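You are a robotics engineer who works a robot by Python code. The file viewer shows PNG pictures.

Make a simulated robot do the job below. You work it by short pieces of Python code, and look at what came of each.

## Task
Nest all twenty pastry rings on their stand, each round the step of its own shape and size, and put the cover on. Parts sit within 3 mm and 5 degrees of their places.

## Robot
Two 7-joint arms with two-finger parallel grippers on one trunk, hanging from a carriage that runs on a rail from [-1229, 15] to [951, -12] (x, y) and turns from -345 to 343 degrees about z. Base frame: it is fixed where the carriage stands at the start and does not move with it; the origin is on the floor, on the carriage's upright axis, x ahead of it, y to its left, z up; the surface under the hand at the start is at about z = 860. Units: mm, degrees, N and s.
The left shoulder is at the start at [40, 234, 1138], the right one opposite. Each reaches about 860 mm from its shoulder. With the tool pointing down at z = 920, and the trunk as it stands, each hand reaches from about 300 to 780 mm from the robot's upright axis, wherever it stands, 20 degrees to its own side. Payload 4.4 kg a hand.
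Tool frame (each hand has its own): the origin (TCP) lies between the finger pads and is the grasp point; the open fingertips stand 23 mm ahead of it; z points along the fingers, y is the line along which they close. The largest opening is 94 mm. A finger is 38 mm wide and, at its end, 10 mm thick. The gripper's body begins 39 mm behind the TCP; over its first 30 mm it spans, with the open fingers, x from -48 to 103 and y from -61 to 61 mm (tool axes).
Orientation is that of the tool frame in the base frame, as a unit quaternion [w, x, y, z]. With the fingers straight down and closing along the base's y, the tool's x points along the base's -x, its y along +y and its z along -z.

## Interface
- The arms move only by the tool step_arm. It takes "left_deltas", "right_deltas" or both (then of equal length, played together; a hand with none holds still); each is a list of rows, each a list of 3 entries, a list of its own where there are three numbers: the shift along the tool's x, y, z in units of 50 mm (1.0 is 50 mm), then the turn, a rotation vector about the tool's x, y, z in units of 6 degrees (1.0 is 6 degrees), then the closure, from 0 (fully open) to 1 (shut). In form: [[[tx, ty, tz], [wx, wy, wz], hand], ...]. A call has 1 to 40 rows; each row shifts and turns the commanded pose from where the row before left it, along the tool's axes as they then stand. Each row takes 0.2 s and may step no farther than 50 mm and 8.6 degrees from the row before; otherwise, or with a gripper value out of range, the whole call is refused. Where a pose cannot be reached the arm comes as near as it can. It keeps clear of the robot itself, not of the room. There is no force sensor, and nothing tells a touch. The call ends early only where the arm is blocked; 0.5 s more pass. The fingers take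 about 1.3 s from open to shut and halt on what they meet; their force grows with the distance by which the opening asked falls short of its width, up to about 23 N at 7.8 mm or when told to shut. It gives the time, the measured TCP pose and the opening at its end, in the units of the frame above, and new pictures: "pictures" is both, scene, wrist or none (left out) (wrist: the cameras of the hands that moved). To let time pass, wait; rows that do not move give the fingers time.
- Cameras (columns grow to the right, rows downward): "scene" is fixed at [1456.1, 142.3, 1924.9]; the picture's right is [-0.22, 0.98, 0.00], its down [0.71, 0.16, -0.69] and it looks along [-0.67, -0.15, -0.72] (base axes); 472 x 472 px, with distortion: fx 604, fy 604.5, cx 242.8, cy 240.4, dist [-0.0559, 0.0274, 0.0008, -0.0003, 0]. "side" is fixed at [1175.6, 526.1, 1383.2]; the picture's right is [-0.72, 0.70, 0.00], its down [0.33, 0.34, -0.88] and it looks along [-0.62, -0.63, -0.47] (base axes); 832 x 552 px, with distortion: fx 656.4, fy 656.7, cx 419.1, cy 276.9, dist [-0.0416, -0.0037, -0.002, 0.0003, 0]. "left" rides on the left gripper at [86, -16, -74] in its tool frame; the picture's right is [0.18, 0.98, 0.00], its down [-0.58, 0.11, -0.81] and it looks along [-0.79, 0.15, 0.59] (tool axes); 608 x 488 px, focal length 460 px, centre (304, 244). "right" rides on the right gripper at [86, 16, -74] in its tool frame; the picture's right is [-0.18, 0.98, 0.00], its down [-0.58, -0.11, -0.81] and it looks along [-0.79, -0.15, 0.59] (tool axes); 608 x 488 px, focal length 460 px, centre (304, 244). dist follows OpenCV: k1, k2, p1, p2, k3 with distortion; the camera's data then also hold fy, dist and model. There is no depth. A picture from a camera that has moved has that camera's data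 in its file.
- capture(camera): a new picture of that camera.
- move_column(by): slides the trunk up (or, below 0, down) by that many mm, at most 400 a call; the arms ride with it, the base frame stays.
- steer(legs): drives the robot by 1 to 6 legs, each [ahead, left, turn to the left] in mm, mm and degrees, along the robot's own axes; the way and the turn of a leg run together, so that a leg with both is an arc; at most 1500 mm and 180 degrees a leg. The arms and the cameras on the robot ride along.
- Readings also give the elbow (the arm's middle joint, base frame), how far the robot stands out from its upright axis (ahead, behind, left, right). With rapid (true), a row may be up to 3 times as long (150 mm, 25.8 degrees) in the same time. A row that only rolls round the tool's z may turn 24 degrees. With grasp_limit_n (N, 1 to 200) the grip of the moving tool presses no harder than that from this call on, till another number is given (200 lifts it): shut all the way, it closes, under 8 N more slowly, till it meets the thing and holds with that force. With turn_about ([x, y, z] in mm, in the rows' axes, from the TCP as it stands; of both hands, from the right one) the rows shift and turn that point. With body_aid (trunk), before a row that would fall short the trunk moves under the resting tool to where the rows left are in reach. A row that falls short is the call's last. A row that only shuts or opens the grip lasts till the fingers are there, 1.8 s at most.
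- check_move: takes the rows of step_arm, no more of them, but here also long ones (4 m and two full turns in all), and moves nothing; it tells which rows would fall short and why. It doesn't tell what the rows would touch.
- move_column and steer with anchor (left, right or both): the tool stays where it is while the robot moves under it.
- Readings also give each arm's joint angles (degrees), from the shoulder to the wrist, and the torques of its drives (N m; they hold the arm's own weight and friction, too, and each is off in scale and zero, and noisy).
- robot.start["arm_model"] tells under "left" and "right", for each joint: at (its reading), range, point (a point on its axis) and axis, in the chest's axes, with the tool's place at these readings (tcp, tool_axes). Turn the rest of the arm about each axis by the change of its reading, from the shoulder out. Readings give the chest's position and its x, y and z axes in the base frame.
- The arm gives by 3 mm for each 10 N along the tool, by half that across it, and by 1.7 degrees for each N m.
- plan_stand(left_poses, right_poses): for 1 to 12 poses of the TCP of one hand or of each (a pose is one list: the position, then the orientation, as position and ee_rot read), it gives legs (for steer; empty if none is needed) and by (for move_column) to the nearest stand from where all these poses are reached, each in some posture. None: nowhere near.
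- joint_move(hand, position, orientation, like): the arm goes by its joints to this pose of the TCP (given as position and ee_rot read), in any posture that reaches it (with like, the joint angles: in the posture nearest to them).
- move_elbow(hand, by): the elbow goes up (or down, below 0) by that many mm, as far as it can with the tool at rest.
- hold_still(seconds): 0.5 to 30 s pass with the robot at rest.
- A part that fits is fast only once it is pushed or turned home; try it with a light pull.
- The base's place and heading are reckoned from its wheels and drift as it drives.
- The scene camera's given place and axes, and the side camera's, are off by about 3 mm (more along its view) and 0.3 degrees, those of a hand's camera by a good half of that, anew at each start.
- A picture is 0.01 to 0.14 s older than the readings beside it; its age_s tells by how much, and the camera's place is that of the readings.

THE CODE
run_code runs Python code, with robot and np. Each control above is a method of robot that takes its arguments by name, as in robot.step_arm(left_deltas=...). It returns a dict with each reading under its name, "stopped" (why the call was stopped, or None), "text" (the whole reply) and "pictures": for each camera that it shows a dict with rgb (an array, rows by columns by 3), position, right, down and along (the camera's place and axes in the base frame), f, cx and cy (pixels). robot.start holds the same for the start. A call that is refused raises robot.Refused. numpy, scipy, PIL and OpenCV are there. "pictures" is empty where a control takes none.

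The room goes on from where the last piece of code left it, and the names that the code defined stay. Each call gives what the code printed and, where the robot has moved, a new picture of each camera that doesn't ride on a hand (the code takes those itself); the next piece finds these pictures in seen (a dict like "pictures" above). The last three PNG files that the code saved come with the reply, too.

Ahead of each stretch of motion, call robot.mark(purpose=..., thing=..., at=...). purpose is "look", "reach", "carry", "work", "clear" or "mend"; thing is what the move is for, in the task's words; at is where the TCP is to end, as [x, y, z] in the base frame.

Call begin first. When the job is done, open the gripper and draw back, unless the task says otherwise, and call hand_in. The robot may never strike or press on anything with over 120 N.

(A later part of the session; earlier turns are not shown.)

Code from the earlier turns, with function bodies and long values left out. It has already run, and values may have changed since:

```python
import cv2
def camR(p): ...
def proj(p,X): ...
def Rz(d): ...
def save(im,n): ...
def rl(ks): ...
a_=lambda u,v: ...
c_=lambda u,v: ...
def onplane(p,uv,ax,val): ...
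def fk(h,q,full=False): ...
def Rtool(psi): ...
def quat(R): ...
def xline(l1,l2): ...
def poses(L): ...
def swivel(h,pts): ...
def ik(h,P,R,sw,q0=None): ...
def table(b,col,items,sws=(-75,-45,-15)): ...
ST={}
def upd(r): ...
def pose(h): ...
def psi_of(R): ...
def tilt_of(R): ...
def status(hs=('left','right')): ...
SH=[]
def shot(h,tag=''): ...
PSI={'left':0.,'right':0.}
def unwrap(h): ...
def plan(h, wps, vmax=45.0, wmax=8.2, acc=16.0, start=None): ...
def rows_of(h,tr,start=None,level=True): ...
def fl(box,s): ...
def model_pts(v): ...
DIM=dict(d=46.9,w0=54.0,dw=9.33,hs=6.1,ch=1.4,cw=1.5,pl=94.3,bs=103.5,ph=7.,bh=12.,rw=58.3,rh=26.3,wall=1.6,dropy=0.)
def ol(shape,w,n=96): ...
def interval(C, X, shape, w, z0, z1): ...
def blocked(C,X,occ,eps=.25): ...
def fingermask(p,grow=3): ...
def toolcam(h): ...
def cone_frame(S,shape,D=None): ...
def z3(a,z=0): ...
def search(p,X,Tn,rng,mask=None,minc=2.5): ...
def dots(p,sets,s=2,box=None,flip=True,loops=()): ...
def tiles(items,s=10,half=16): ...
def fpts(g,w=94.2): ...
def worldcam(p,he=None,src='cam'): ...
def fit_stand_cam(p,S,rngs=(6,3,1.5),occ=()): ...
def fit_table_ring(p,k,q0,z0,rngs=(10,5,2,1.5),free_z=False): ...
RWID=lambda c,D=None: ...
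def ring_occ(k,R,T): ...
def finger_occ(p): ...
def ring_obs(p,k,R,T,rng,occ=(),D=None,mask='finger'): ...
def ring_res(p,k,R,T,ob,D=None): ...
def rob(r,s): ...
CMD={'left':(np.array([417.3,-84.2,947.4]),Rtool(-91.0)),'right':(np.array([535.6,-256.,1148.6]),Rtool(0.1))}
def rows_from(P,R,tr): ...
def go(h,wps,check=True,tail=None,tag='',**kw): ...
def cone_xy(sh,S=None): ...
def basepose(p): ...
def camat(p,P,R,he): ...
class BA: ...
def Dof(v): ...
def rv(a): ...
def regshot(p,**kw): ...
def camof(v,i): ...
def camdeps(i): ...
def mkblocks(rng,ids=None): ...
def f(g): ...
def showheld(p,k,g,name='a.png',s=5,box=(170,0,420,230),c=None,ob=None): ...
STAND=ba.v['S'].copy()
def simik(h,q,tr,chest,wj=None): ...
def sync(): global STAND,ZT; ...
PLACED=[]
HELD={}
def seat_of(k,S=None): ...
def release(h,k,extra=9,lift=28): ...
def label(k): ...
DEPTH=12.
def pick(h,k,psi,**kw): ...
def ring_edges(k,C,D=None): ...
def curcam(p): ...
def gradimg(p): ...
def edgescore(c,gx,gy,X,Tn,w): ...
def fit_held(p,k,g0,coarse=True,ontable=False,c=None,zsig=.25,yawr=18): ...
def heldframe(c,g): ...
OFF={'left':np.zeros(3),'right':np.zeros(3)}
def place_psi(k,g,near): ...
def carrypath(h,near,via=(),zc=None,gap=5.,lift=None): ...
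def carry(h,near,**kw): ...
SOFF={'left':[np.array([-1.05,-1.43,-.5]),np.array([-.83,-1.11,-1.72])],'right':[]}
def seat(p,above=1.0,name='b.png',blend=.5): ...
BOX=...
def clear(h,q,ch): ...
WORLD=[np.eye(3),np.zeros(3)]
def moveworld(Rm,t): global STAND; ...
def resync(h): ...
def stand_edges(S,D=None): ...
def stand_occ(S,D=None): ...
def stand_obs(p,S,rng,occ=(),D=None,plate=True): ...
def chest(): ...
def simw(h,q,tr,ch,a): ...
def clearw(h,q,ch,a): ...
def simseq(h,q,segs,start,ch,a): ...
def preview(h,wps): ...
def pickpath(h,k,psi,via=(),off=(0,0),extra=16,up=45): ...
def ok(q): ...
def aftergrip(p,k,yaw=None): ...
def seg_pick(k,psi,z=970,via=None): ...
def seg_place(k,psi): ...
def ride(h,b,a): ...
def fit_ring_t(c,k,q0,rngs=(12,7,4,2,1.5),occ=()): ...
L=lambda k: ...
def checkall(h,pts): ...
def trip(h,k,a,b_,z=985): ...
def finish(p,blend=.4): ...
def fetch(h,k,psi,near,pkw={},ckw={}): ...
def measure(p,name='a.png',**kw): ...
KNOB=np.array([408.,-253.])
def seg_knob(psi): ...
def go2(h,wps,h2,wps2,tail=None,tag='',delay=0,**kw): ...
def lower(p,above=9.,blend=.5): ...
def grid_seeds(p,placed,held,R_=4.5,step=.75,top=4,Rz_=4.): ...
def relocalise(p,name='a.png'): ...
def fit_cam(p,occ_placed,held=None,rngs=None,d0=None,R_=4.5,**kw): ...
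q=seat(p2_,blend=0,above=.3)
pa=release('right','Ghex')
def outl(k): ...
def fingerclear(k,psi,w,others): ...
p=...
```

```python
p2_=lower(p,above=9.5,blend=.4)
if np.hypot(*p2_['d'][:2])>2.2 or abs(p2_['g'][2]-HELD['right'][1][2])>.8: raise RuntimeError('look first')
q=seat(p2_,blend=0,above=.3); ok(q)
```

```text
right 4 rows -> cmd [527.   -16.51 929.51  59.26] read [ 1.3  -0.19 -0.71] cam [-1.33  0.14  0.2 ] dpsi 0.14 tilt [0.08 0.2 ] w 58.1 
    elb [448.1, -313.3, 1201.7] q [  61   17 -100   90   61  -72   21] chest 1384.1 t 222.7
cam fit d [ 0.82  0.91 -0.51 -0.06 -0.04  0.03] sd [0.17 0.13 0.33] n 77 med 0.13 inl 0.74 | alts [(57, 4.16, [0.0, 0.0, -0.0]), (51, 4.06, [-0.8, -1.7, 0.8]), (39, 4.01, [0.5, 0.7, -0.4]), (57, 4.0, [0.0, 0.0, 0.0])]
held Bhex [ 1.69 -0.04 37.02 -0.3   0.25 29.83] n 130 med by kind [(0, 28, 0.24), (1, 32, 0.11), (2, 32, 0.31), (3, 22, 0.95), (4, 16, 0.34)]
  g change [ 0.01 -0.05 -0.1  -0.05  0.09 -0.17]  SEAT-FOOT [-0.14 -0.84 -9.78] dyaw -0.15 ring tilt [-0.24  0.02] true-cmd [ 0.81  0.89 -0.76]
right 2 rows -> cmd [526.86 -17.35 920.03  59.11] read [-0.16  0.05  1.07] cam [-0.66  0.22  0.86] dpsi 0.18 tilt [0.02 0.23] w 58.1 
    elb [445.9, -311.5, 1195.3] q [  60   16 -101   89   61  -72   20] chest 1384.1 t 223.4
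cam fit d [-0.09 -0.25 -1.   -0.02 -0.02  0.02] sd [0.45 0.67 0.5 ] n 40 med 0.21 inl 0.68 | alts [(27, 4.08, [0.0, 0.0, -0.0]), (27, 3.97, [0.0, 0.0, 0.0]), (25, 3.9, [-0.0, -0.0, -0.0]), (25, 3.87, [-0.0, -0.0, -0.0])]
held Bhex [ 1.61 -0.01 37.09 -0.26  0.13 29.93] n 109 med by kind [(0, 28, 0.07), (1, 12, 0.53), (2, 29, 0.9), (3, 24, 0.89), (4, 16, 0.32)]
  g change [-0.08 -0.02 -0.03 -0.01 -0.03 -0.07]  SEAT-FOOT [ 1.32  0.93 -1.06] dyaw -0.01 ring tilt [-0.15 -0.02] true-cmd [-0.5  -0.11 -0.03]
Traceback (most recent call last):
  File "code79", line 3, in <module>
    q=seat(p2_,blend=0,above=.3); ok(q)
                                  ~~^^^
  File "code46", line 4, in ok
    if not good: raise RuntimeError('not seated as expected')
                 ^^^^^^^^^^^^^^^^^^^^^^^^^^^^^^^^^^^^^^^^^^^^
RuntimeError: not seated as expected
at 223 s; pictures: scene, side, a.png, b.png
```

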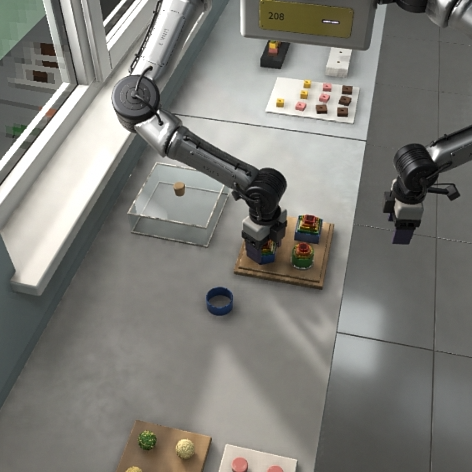

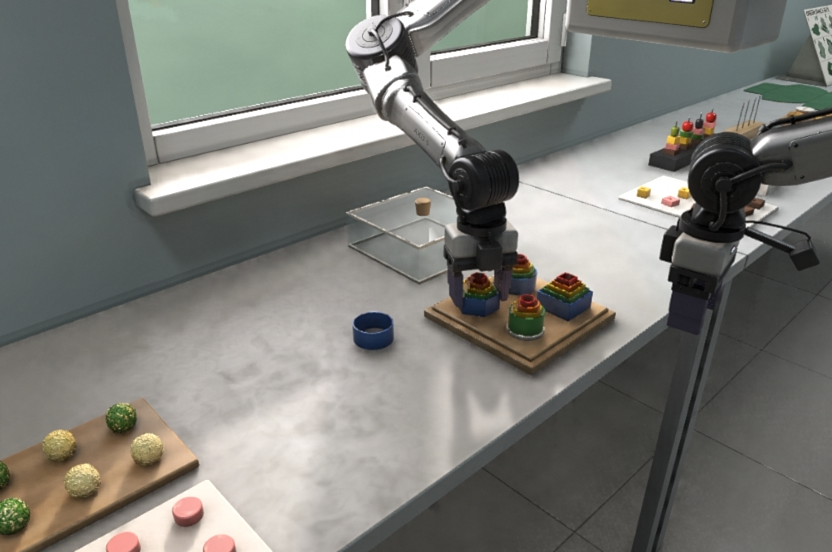

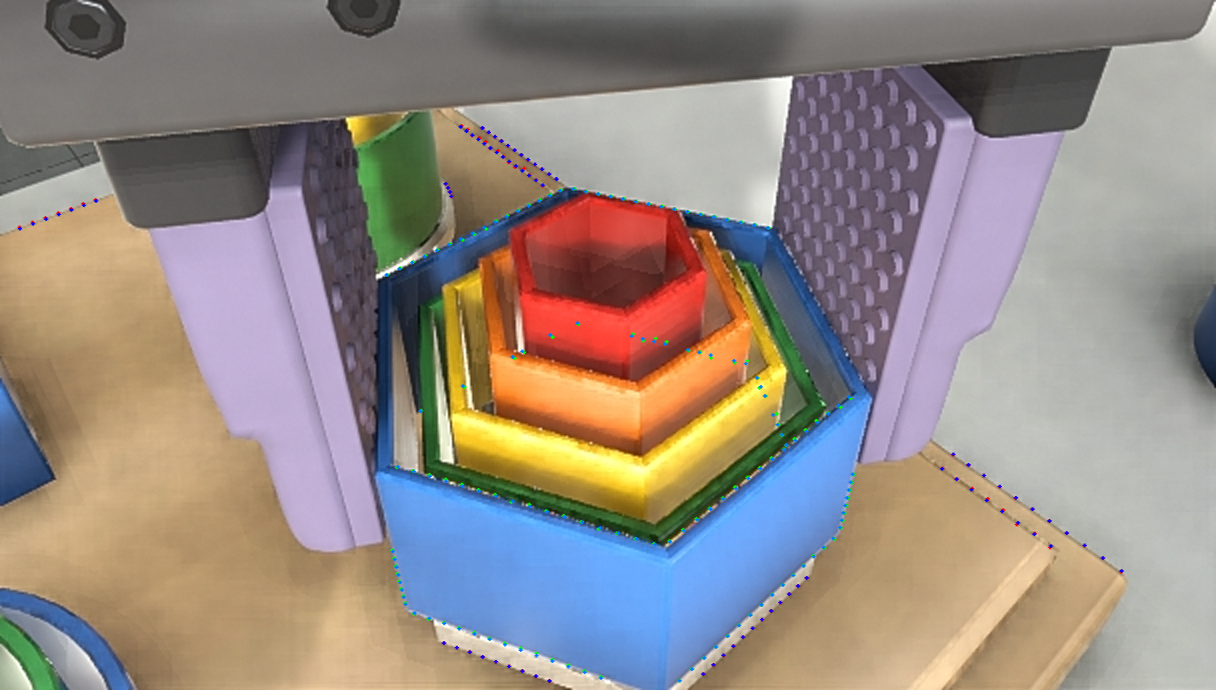

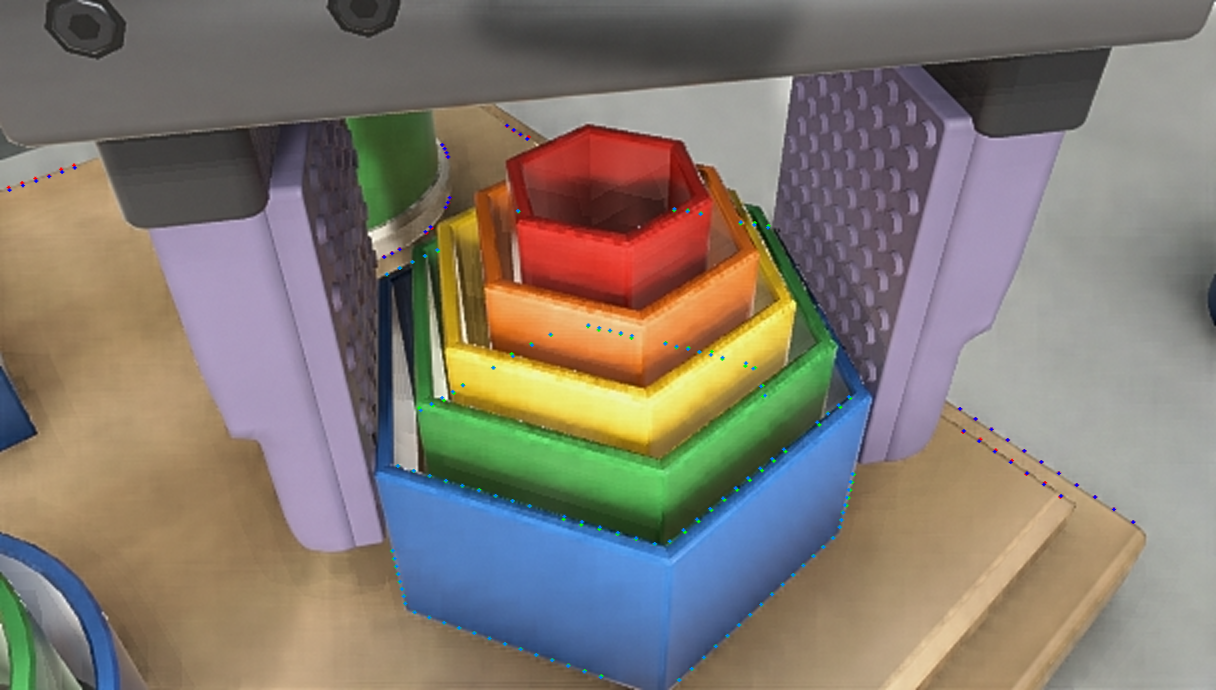

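```python
SOFF['right'].pop(); OFF['right']=np.mean(SOFF['right'][-4:],0)
pa=release('right','Bhex')
c,tg,pm=fit_cam(pa,PLACED,None)
X=outl('Bhex'); Rr,ss=seat_of('Bhex'); E=ring_edges('Bhex',Rr.T@(c['position']-ss)); X=E[0][E[3]]@Rr.T+ss
save(dots(c,[(tg,(255,0,0)),(pm,(0,0,255)),(proj(c,X)[::6],(0,255,255))],2,(0,0,608,345)),'a.png')
trip('right','Brnd',50,60)
```

```text
released Bhex w 67.5 t 225.1
cam fit d [ 0.48 -0.43 -0.13  0.01  0.02 -0.01] sd [0.45 0.53 0.59] n 146 med 0.20 inl 0.75 | alts [(110, 4.13, [0.0, 0.0, 0.0]), (110, 4.09, [-0.0, -0.0, 0.0]), (109, 4.02, [0.0, 0.0, -0.0]), (109, 3.97, [0.0, 0.0, -0.0])]
every row is in reach
at 225 s; pictures: scene, side, a.png
```

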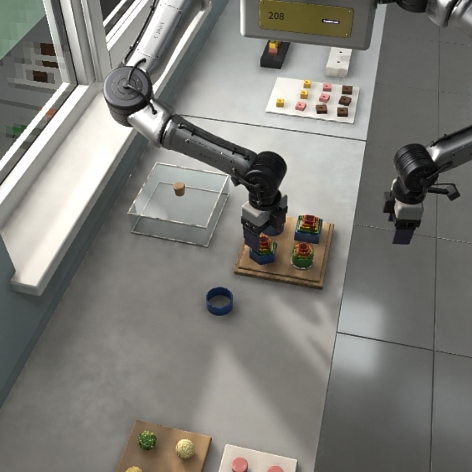

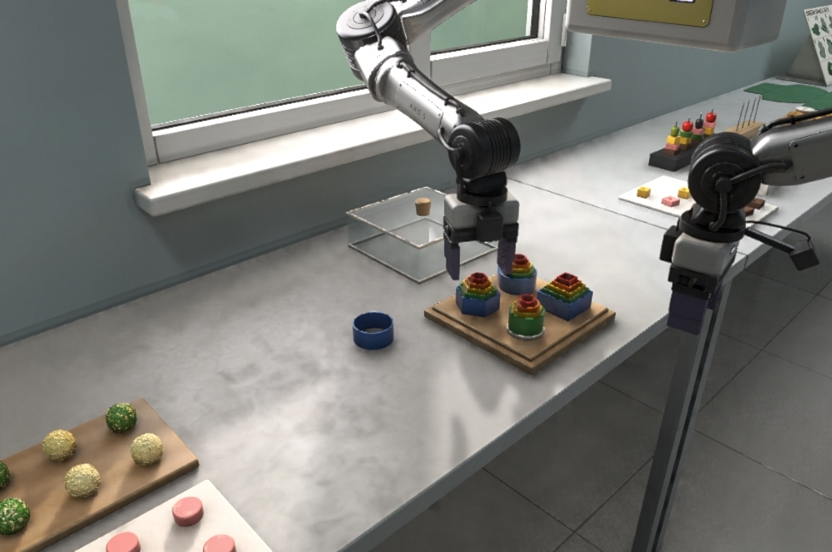

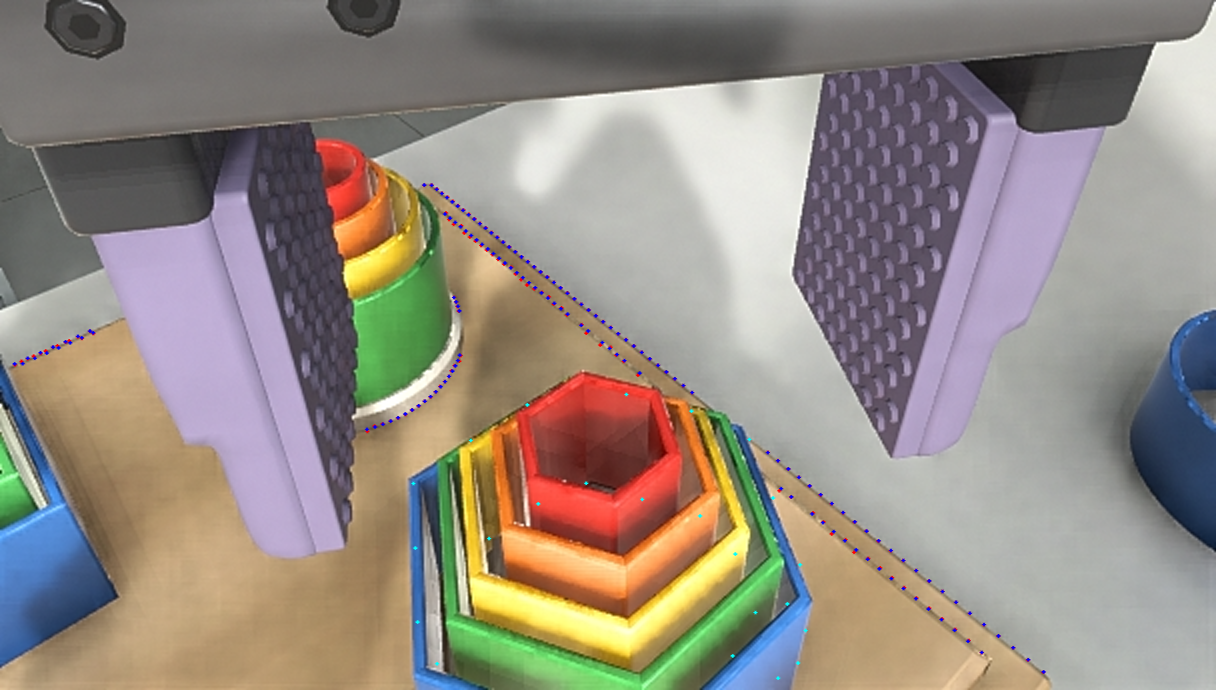

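```python
pk=dict(via=[dict(p=[560,-32,972],psi=57,r=20)],up=52,extra=16)
w1=pickpath('right','Brnd',52,**pk); s_=seat_of('Brnd')[1]
w2=[dict(p=[674,-85,975],r=40),dict(p=[s_[0],s_[1],994],psi=52,r=10),dict(p=s_+[0,0,39])]
o=simseq('right',ST['right_joint angles'],[('pick',w1),('carry',w2)],(CMD['right'][0],PSI['right']),*chest())
if o[2]>20:
    p=fetch('right','Brnd',52,52,pk,dict(lift=985,zc=992,gap=6))
```

```text
pick     n=10 margin j2:35 clear sill 128 elbow [ 456. -281. 1205.] sw -2 ikerr 0.0
  carry    n=13 margin j2:26 clear sill 133 elbow [ 452. -224. 1193.] sw -9 ikerr 0.0
  preview  n=10 margin j2:35 clear sill 128 elbow [ 456. -281. 1205.] sw -2 ikerr 0.0
right 11 rows -> cmd [674.47 -85.22 899.48  52.  ] read [ 1.63  2.52 -0.88] cam [ 0.64  2.12 -0.16] dpsi -0.29 tilt [-0.1   0.24] w 59.3 
    elb [453.2, -282.3, 1200.6] q [ 62  11 -94  54  72 -66  -5] chest 1381.8 t 228.6
held Brnd [ 3.    0.03 38.15 -0.18  0.17 -0.  ] n 203 med by kind [(0, 36, 0.11), (1, 57, 0.15), (2, 34, 0.56), (3, 44, 0.13), (4, 32, 0.39)]
   foot z by readings 860.8
  preview  n=12 margin j2:28 clear sill 129 elbow [ 462. -234. 1208.] sw -10 ikerr 0.0
right 12 rows -> cmd [528.42  74.68 960.59  52.  ] read [0.38 2.22 0.11] cam [-2.02  2.62  0.2 ] dpsi -0.20 tilt [-0.04  0.24] w 59.2 
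    elb [464.1, -232.8, 1210.5] q [ 64   4 -99  82  65 -76  31] chest 1382.8 t 231.4
cam fit d [ 0.98 -0.19  0.33 -0.04 -0.05  0.05] sd [0.44 0.34 0.5 ] n 70 med 0.23 inl 0.81 | alts [(57, 3.96, [0.0, 0.0, 0.0]), (57, 3.96, [-0.0, -0.0, 0.0]), (57, 3.9, [-0.0, 0.0, 0.0]), (54, 3.88, [-0.0, -0.0, -0.0])]
held Brnd [ 3.07  0.07 38.07 -0.11  0.17 -0.  ] n 203 med by kind [(0, 36, 0.13), (1, 57, 0.14), (2, 34, 0.41), (3, 44, 0.09), (4, 32, 0.21)]
  g change [ 0.07  0.03 -0.08  0.07  0.   -0.  ]  SEAT-FOOT [  1.31  -0.64 -41.11] dyaw 0.00 ring tilt [-0.02 -0.03] true-cmd [0.16 2.24 0.49]
at 231 s; pictures: scene, side, c.png, a.png
```

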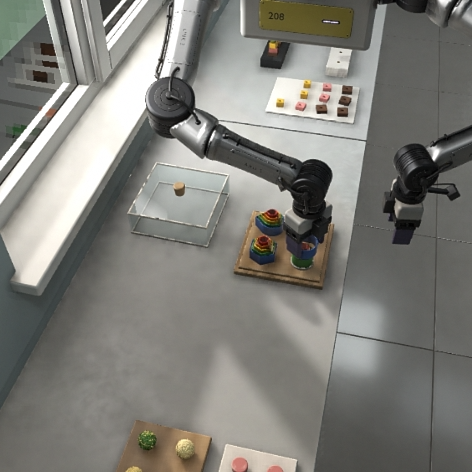

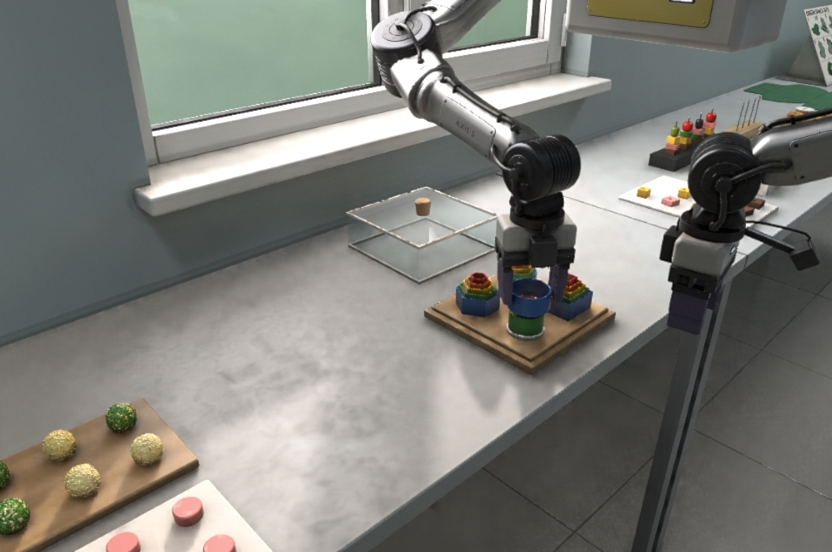

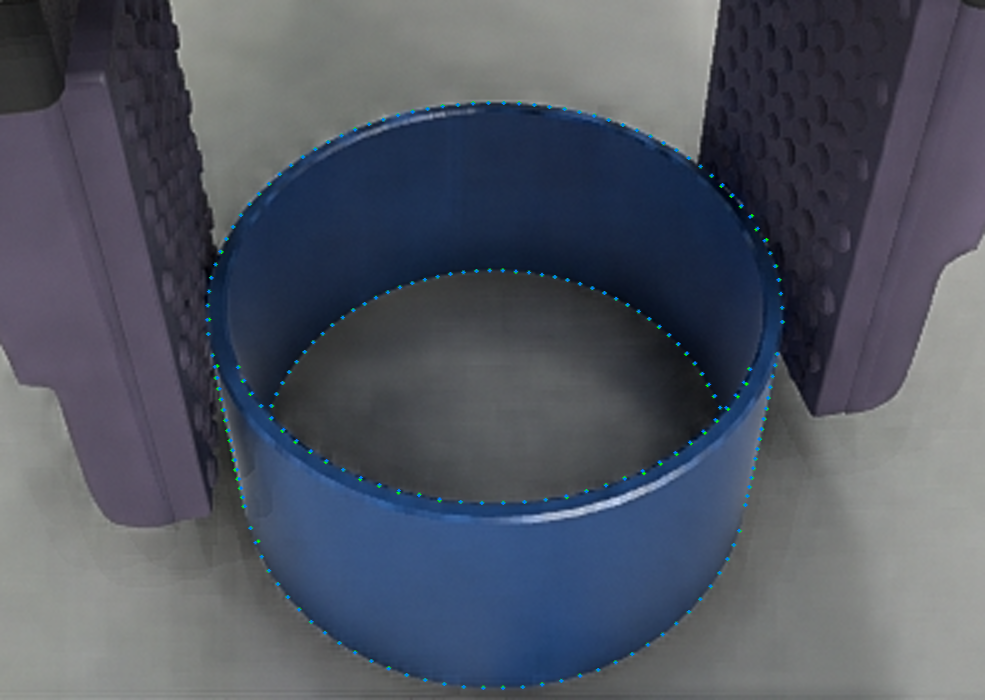

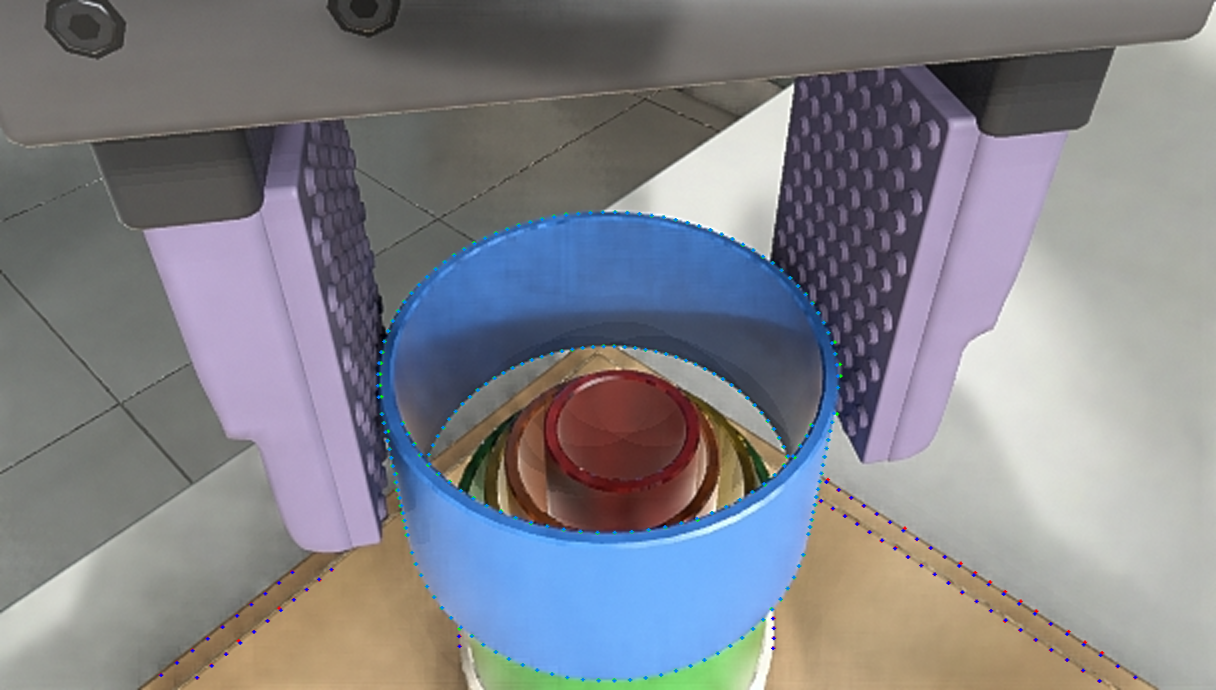

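```python
p2_=lower(p,above=9.5,blend=.4)
if np.hypot(*p2_['d'][:2])>1.8 or abs(p2_['g'][2]-HELD['right'][1][2])>.8: raise RuntimeError('look first')
q=seat(p2_,blend=0,above=.3); ok(q)
```

```text
right 4 rows -> cmd [529.32  74.19 929.31  52.  ] read [ 1.28  1.41 -1.61] cam [-1.32  0.44 -0.49] dpsi -0.19 tilt [-0.04  0.26] w 59.2 
    elb [453.0, -225.6, 1195.6] q [  61    3 -100   77   63  -73   29] chest 1382.8 t 232.8
cam fit d [ 0.34 -0.3  -0.43 -0.02  0.    0.01] sd [0.62 0.53 0.59] n 49 med 0.29 inl 0.92 | alts [(45, 3.93, [0.0, 0.0, -0.0]), (45, 3.86, [0.0, 0.0, 0.0]), (0, 3.84, [0.2, 0.2, -0.2]), (12, 3.83, [0.0, -0.0, -0.0])]
held Brnd [ 3.11  0.1  38.   -0.12  0.13 -0.  ] n 175 med by kind [(0, 36, 0.15), (1, 47, 0.25), (2, 34, 0.34), (3, 26, 0.8), (4, 32, 0.22)]
  g change [ 0.07  0.05 -0.11  0.02 -0.04 -0.  ]  SEAT-FOOT [ 0.29  1.43 -7.86] dyaw 0.00 ring tilt [ 0.04 -0.07] true-cmd [ 0.31  0.62 -1.48]
right 2 rows -> cmd [529.61  75.63 921.75  52.  ] read [0.09 0.27 0.55] cam [-1.41  0.13  0.59] dpsi -0.19 tilt [-0.03  0.27] w 59.2 
    elb [449.4, -221.0, 1192.4] q [  60    3 -100   76   63  -73   28] chest 1382.8 t 233.5
cam fit d [ 0.05 -0.18 -0.04 -0.01 -0.    0.  ] sd [0.62 0.53 0.57] n 30 med 0.29 inl 0.93 | alts [(26, 3.78, [0.0, -0.0, -0.0]), (27, 3.76, [0.0, -0.0, -0.0]), (28, 3.69, [0.0, 0.0, 0.0]), (16, 3.67, [-0.3, 0.1, -0.1])]
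held Brnd [ 3.    0.09 38.   -0.12  0.06 -0.  ] n 172 med by kind [(0, 36, 0.08), (1, 42, 0.53), (2, 34, 0.61), (3, 28, 0.52), (4, 32, 0.29)]
  g change [-0.04  0.04 -0.11  0.02 -0.11 -0.  ]  SEAT-FOOT [ 0.93  0.54 -2.42] dyaw 0.00 ring tilt [-0.02 -0.18] true-cmd [-0.61  0.02  0.53]
Traceback (most recent call last):
  File "code82", line 3, in <module>
    q=seat(p2_,blend=0,above=.3); ok(q)
                                  ~~^^^
  File "code46", line 4, in ok
    if not good: raise RuntimeError('not seated as expected')
                 ^^^^^^^^^^^^^^^^^^^^^^^^^^^^^^^^^^^^^^^^^^^^
RuntimeError: not seated as expected
at 234 s; pictures: scene, side, a.png, b.png
```

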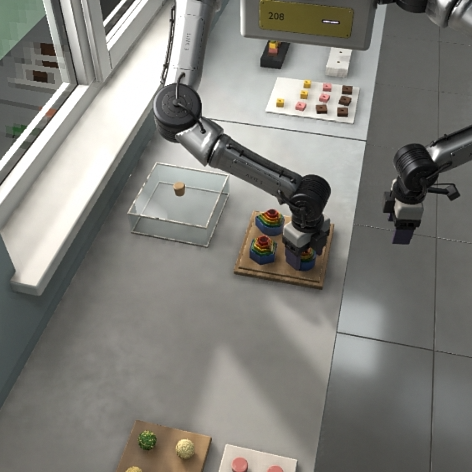

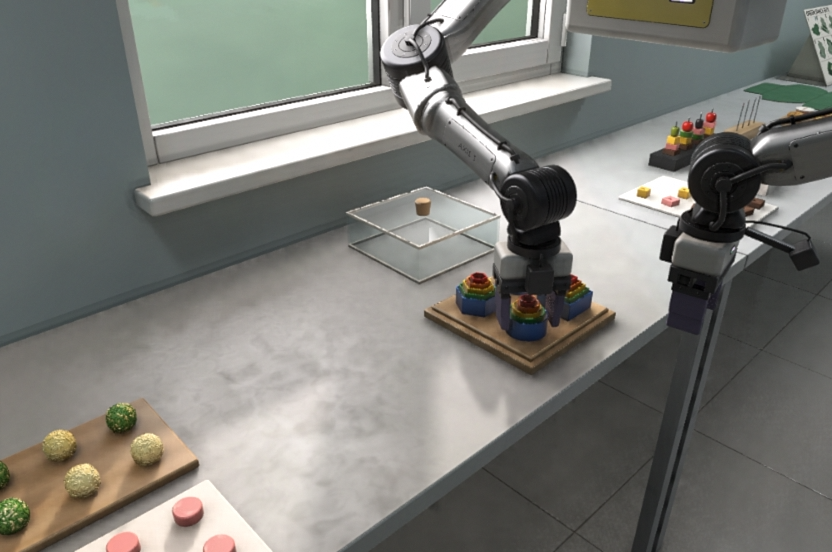

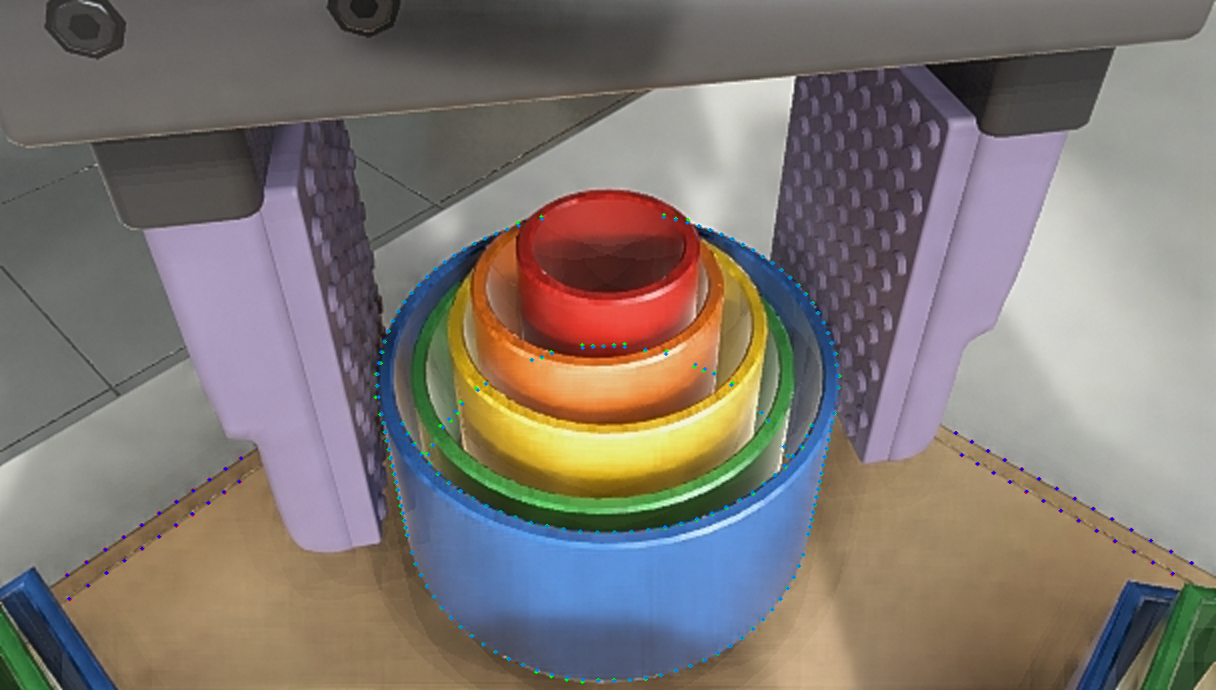

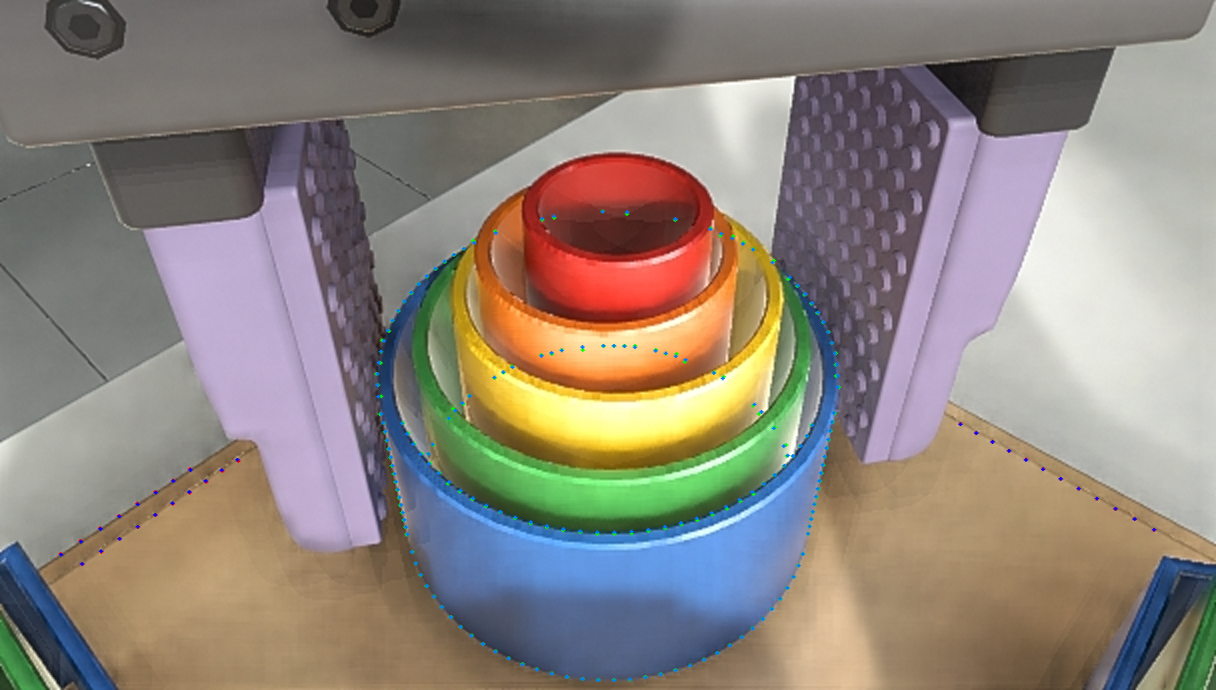

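```python
h='right'
q=go(h,[dict(p=CMD[h][0]+[.3,.2,-1.9],v=4)],tag='seatBrnd'); measure(q,'b.png')
if abs(q['g'][2]-HELD[h][1][2])<.8 and q['d'][2]>-2.3:
    pa=release('right','Brnd')
print(BOX)
```

```text
right 1 rows -> cmd [529.91  75.83 919.85  52.  ] read [ 0.19 -0.53  0.65] cam [-1.53  0.05  2.04] dpsi -0.22 tilt [-0.07  0.16] w 59.2 
    elb [452.3, -222.7, 1188.9] q [  60    3 -100   76   63  -73   28] chest 1382.9 t 233.9
cam fit d [-0.23  0.76 -0.09 -0.01 -0.    0.  ] sd [0.83 0.62 0.68] n 17 med 0.44 inl 0.94 | alts [(16, 3.96, [0.0, 0.0, 0.0]), (1, 3.96, [0.1, -0.4, 0.3]), (11, 3.93, [0.4, -0.6, 0.4]), (10, 3.93, [0.3, -0.5, 0.4])]
held Brnd [ 3.02  0.1  38.01 -0.1   0.08 -0.  ] n 169 med by kind [(0, 36, 0.11), (1, 40, 0.55), (2, 34, 0.5), (3, 27, 0.61), (4, 32, 0.3)]
  g change [-0.02  0.04 -0.1   0.05 -0.09 -0.  ]  SEAT-FOOT [ 0.93 -0.08 -1.25] dyaw 0.00 ring tilt [ 0.   -0.08] true-cmd [-0.91  0.52  1.26]
released Brnd w 67.1 t 235.6
{'sill': ([-430, -900, 995], [830, -400, 1030]), 'frame': ([-400, -900, 0], [810, -540, 1082]), 'glass': ([-400, -900, 0], [810, -600, 2500]), 'mullion': ([55, -900, 0], [235, -546, 2500]), 'wall': ([795, -900, 0], [3000, -452, 2500]), 'wall2': ([-3000, -900, 0], [3000, -432, 1000])}
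at 236 s; pictures: scene, side, b.png
```

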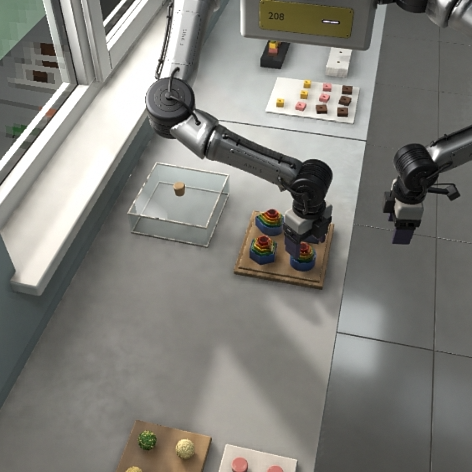

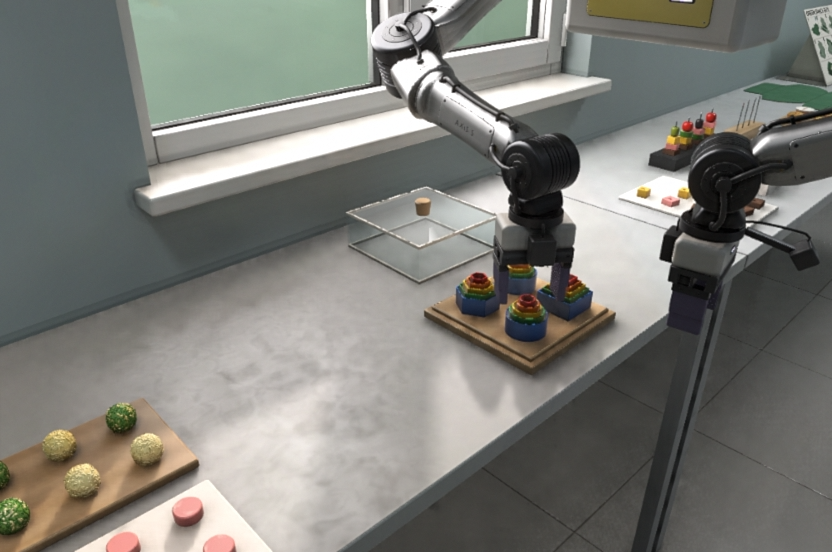

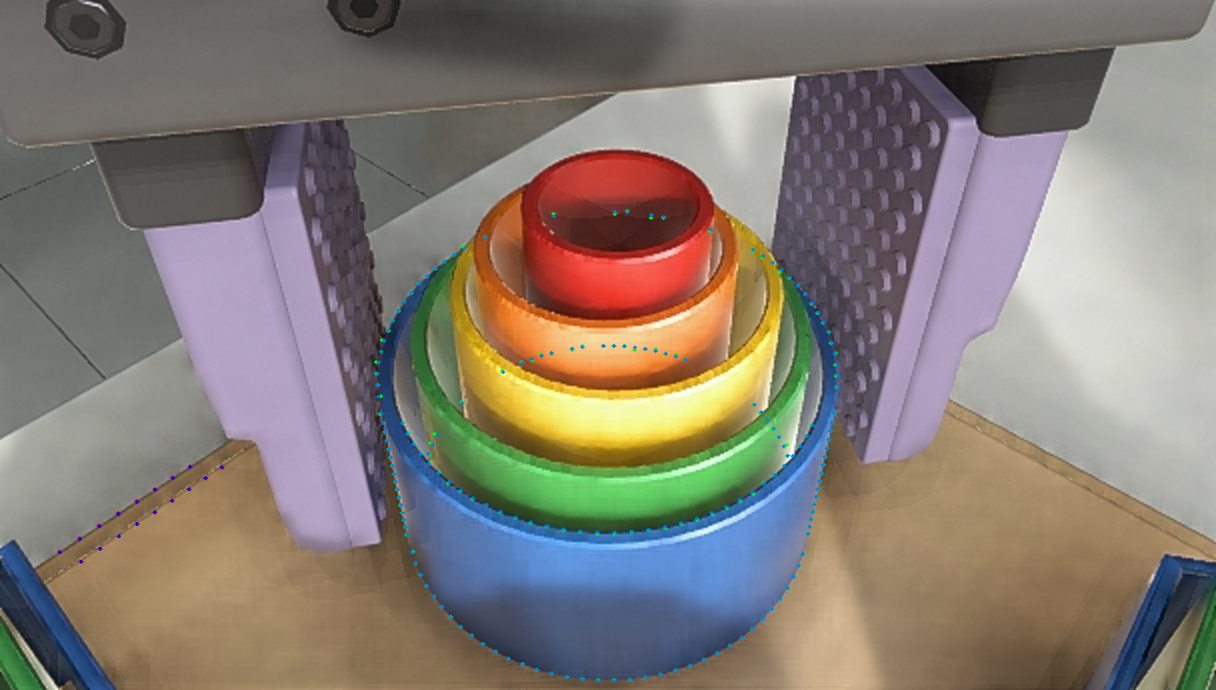

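```python
print([(s['id'],s['hand'][0],s['tag']) for s in SH])
print(WORLD, STAND, KNOB)
S1=[robot.capture(camera='side')['pictures']['side']['rgb'].astype(float) for i in range(6)]
S2=[robot.capture(camera='scene')['pictures']['scene']['rgb'].astype(float) for i in range(6)]
sdA=np.mean(S1,0).astype(np.uint8); scA=np.mean(S2,0).astype(np.uint8)
from PIL import Image
Image.fromarray(sdA[170:390,330:630]).resize((1500,1100),Image.BICUBIC).save('a.png')
Image.fromarray(scA[150:300,115:345]).resize((1380,900),Image.BICUBIC).save('b.png')
```

```text
[(0, 'l', 'start'), (1, 'r', 'start'), (2, 'l', 'stand1'), (3, 'l', 'preRsq'), (4, 'l', 'gripRsq'), (5, 'l', 'hovRsq'), (6, 'l', 'seatRsq'), (7, 'l', 'afterRsq'), (8, 'l', 'gripRdrop'), (9, 'l', 'hovRdrop'), (10, 'l', 'seatRdrop'), (11, 'l', 'afterRdrop'), (12, 'l', 'gripRrnd'), (13, 'l', 'hovRrnd'), (14, 'l', 'seatRrnd'), (15, 'l', 'afterRrnd'), (16, 'l', 'gripOdrop'), (17, 'l', 'hovOdrop'), (18, 'l', 'seatOdrop'), (19, 'l', 'afterOdrop'), (20, 'l', 'sync'), (21, 'r', 'sync'), (22, 'l', 'sync'), (23, 'r', 'sync'), (24, 'l', 'gripRhex'), (25, 'l', 'hovRhex'), (26, 'l', 'seatRhex'), (27, 'l', 'afterRhex'), (28, 'l', 'gripOhex'), (29, 'l', 'hovOhex'), (30, 'l', 'lowOhex'), (31, 'l', 'seatOhex'), (32, 'l', 'afterOhex'), (33, 'l', 'sync'), (34, 'r', 'sync'), (35, 'l', 'gripOsq'), (36, 'l', 'hovOsq'), (37, 'l', 'lowOsq'), (38, 'l', 'seatOsq'), (39, 'l', 'afterOsq'), (40, 'l', 'gripYhex'), (41, 'l', 'hovYhex'), (42, 'l', 'lowYhex'), (43, 'l', 'seatYhex'), (44, 'l', 'afterYhex'), (45, 'l', 'gripYdrop'), (46, 'l', 'hovYdrop'), (47, 'l', 'lowYdrop'), (48, 'l', 'seatYdrop'), (49, 'l', 'afterYdrop'), (50, 'r', 'gripOrnd'), (51, 'r', 'hovOrnd'), (52, 'r', 'lowOrnd'), (53, 'r', 'seatOrnd'), (54, 'r', 'afterOrnd'), (55, 'r', 'gripYsq'), (56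, 'r', 'hovYsq'), (57, 'r', 'lowYsq'), (58, 'r', 'seatYsq'), (59, 'r', 'afterYsq'), (60, 'r', 'gripBdrop'), (61, 'r', 'liftBdrop'), (62, 'l', 'sync'), (63, 'r', 'sync'), (64, 'l', 'gripGdrop'), (65, 'l', 'hovGdrop'), (66, 'l', 'lowGdrop'), (67, 'l', 'seatGdrop'), (68, 'l', 'afterGdrop'), (69, 'l', 'gripYrnd'), (70, 'l', 'hovYrnd'), (71, 'l', 'lowYrnd'), (72, 'l', 'seatYrnd'), (73, 'l', 'afterYrnd'), (74, 'l', 'gripGsq'), (75, 'l', 'hovGsq'), (76, 'l', 'lowGsq'), (77, 'l', 'seatGsq'), (78, 'l', 'afterGsq'), (79, 'l', 'gripBsq'), (80, 'l', 'hovBsq'), (81, 'l', 'lowBsq'), (82, 'l', 'seatBsq'), (83, 'l', 'afterBsq'), (84, 'l', 'gripGrnd'), (85, 'l', 'hovGrnd'), (86, 'l', 'lowGrnd'), (87, 'l', 'seatGrnd'), (88, 'l', 'afterGrnd'), (89, 'r', 'wait'), (90, 'r', 'hovBdrop'), (91, 'l', 'park'), (92, 'r', 'lowBdrop'), (93, 'r', 'seatBdrop'), (94, 'r', 'afterBdrop'), (95, 'r', 'gripGhex'), (96, 'r', 'hovGhex'), (97, 'r', 'lowGhex'), (98, 'r', 'seatGhex'), (99, 'r', 'afterGhex'), (100, 'r', 'gripBhex'), (101, 'r', 'hovBhex'), (102, 'r', 'lowBhex'), (103, 'r', 'seatBhex'), (104, 'r', 'afterBhex'), (105, 'r', 'gripBrnd'), (106, 'r', 'hovBrnd'), (107, 'r', 'lowBrnd'), (108, 'r', 'seatBrnd'), (109, 'r', 'seatBrnd'), (110, 'r', 'afterBrnd')]
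[array([[1., 0., 0.],
       [0., 1., 0.],
       [0., 0., 1.]]), array([-0.5,  0.5,  0. ])] [481.5   28.73 881.85  -0.7 ] [ 408. -253.]
at 236 s; pictures: a.png, b.png
```

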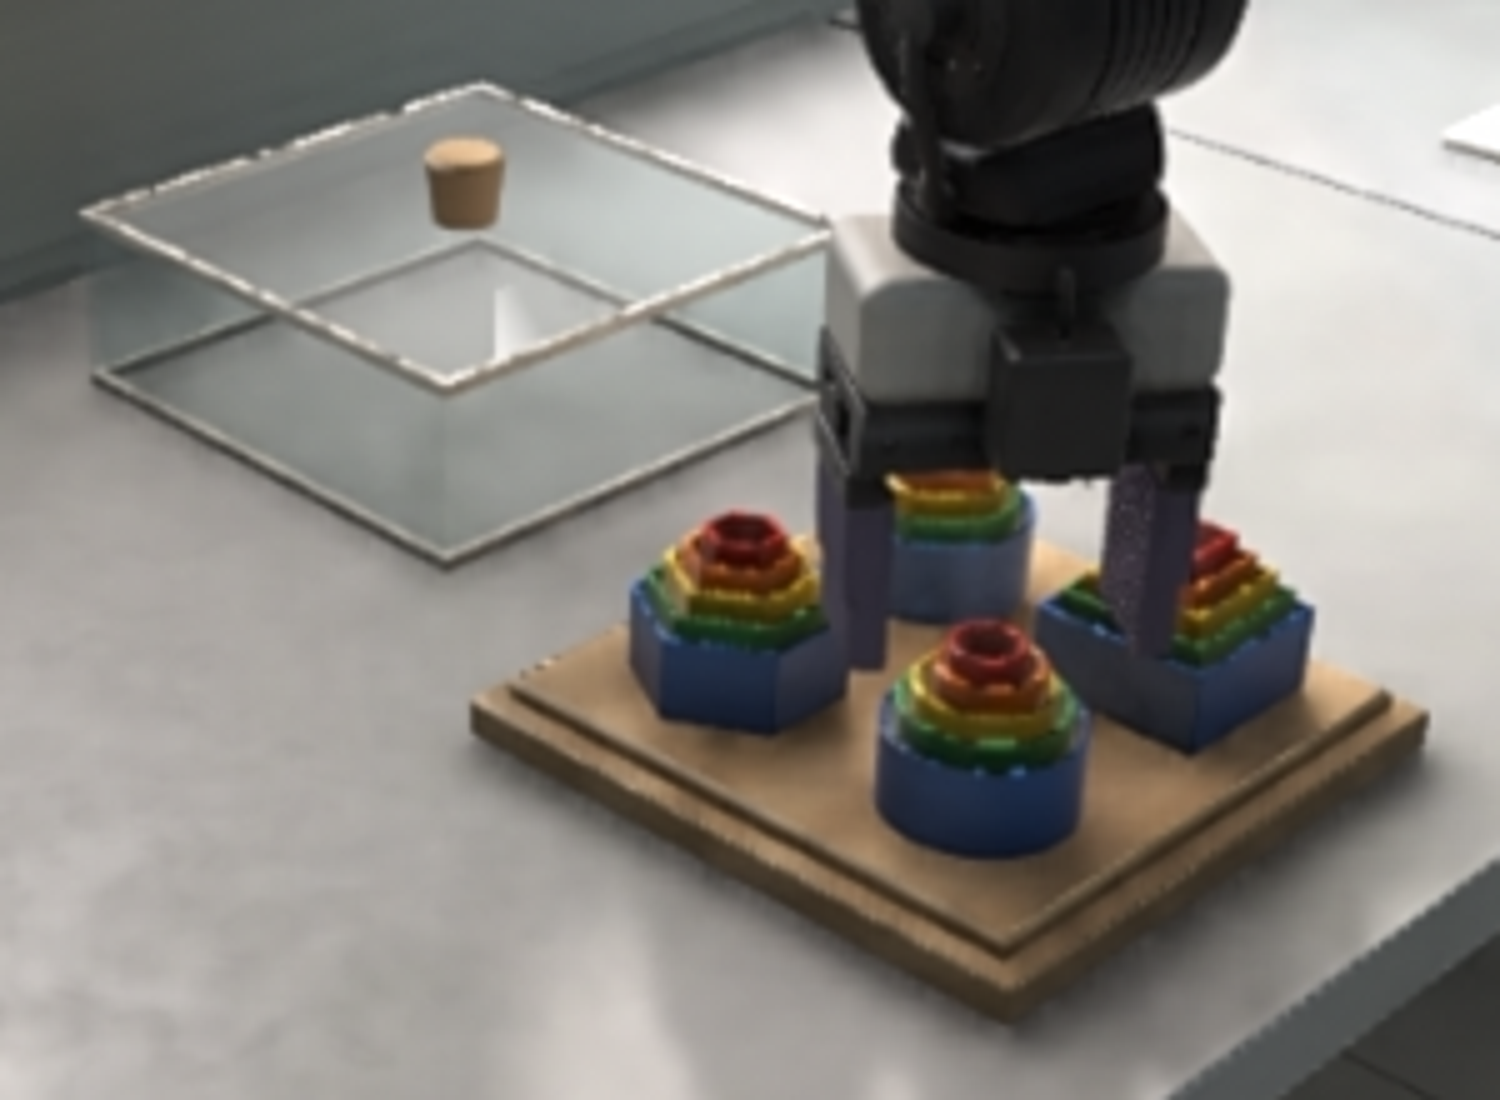

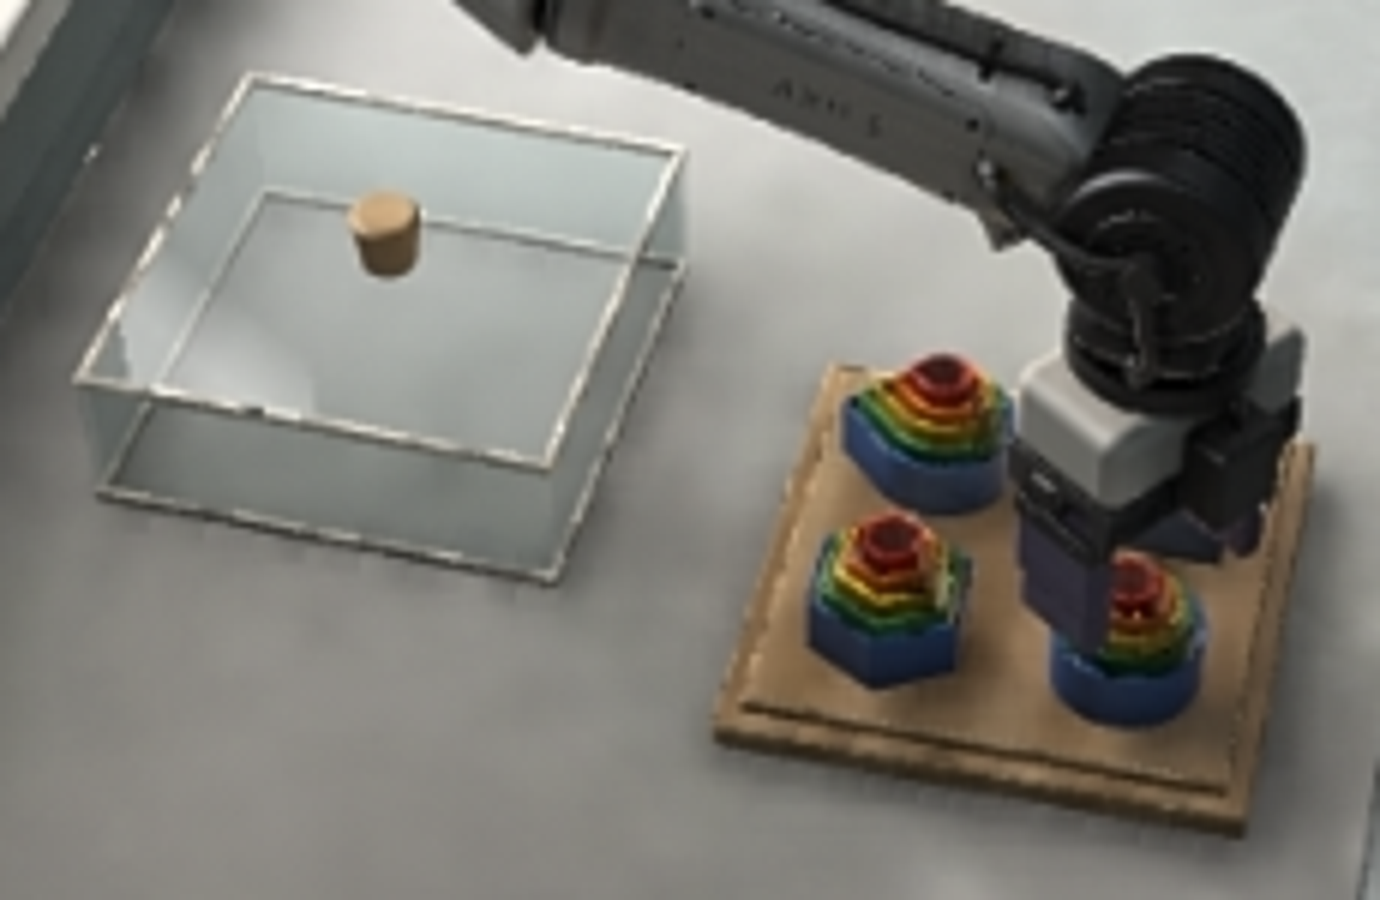

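```python
def coverloops(C,hw=98.5,H=67):
    R=Rz(C[3]); sq=np.array([[1,1],[-1,1],[-1,-1],[1,-1]])*hw
    t=np.linspace(0,1,20)[:-1,None]; L=np.concatenate([sq[i]+(sq[(i+1)%4]-sq[i])*t for i in range(4)])
    return [np.c_[L,np.full(len(L),z)]@R.T+C[:3] for z in(0,H)]
C0=np.array([406,-255,860.1,-1.7])
res=[]
for s in SH:
    c=s.get('fit') or curcam(s); X=np.concatenate(coverloops(C0)); d=(X-c['position'])@camR(c)[2]; uv=proj(c,X)
    vis=(d>20)&(uv[:,0]>0)&(uv[:,0]<608)&(uv[:,1]>0)&(uv[:,1]<310)
    if vis.sum()>6: res.append((s['id'],s['tag'],int(vis.sum()),int(d[vis].min()),'fit' in s))
print(res)
ids=[r[0] for r in sorted(res,key=lambda r:-r[2])[:12]]
ims=[cv2.putText(SH[i]['rgb'][:340][::-1,::-1].copy(),str(i),(5,25),0,.8,(255,255,0),2) for i in ids]
while len(ims)%3: ims.append(ims[0]*0)
save(np.vstack([np.hstack(ims[i:i+3]) for i in range(0,len(ims),3)]),'a.png')
```

```text
[(2, 'stand1', 30, 396, False), (3, 'preRsq', 64, 166, False), (4, 'gripRsq', 31, 156, False), (5, 'hovRsq', 21, 334, False), (7, 'afterRsq', 26, 341, False), (24, 'gripRhex', 9, 195, False), (28, 'gripOhex', 20, 178, False), (46, 'hovYdrop', 43, 213, True), (47, 'lowYdrop', 20, 225, True), (48, 'seatYdrop', 18, 222, True), (49, 'afterYdrop', 33, 208, False), (65, 'hovGdrop', 40, 283, True), (66, 'lowGdrop', 29, 263, True), (67, 'seatGdrop', 26, 261, True), (68, 'afterGdrop', 38, 279, False)]
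at 236 s; pictures: a.png
```

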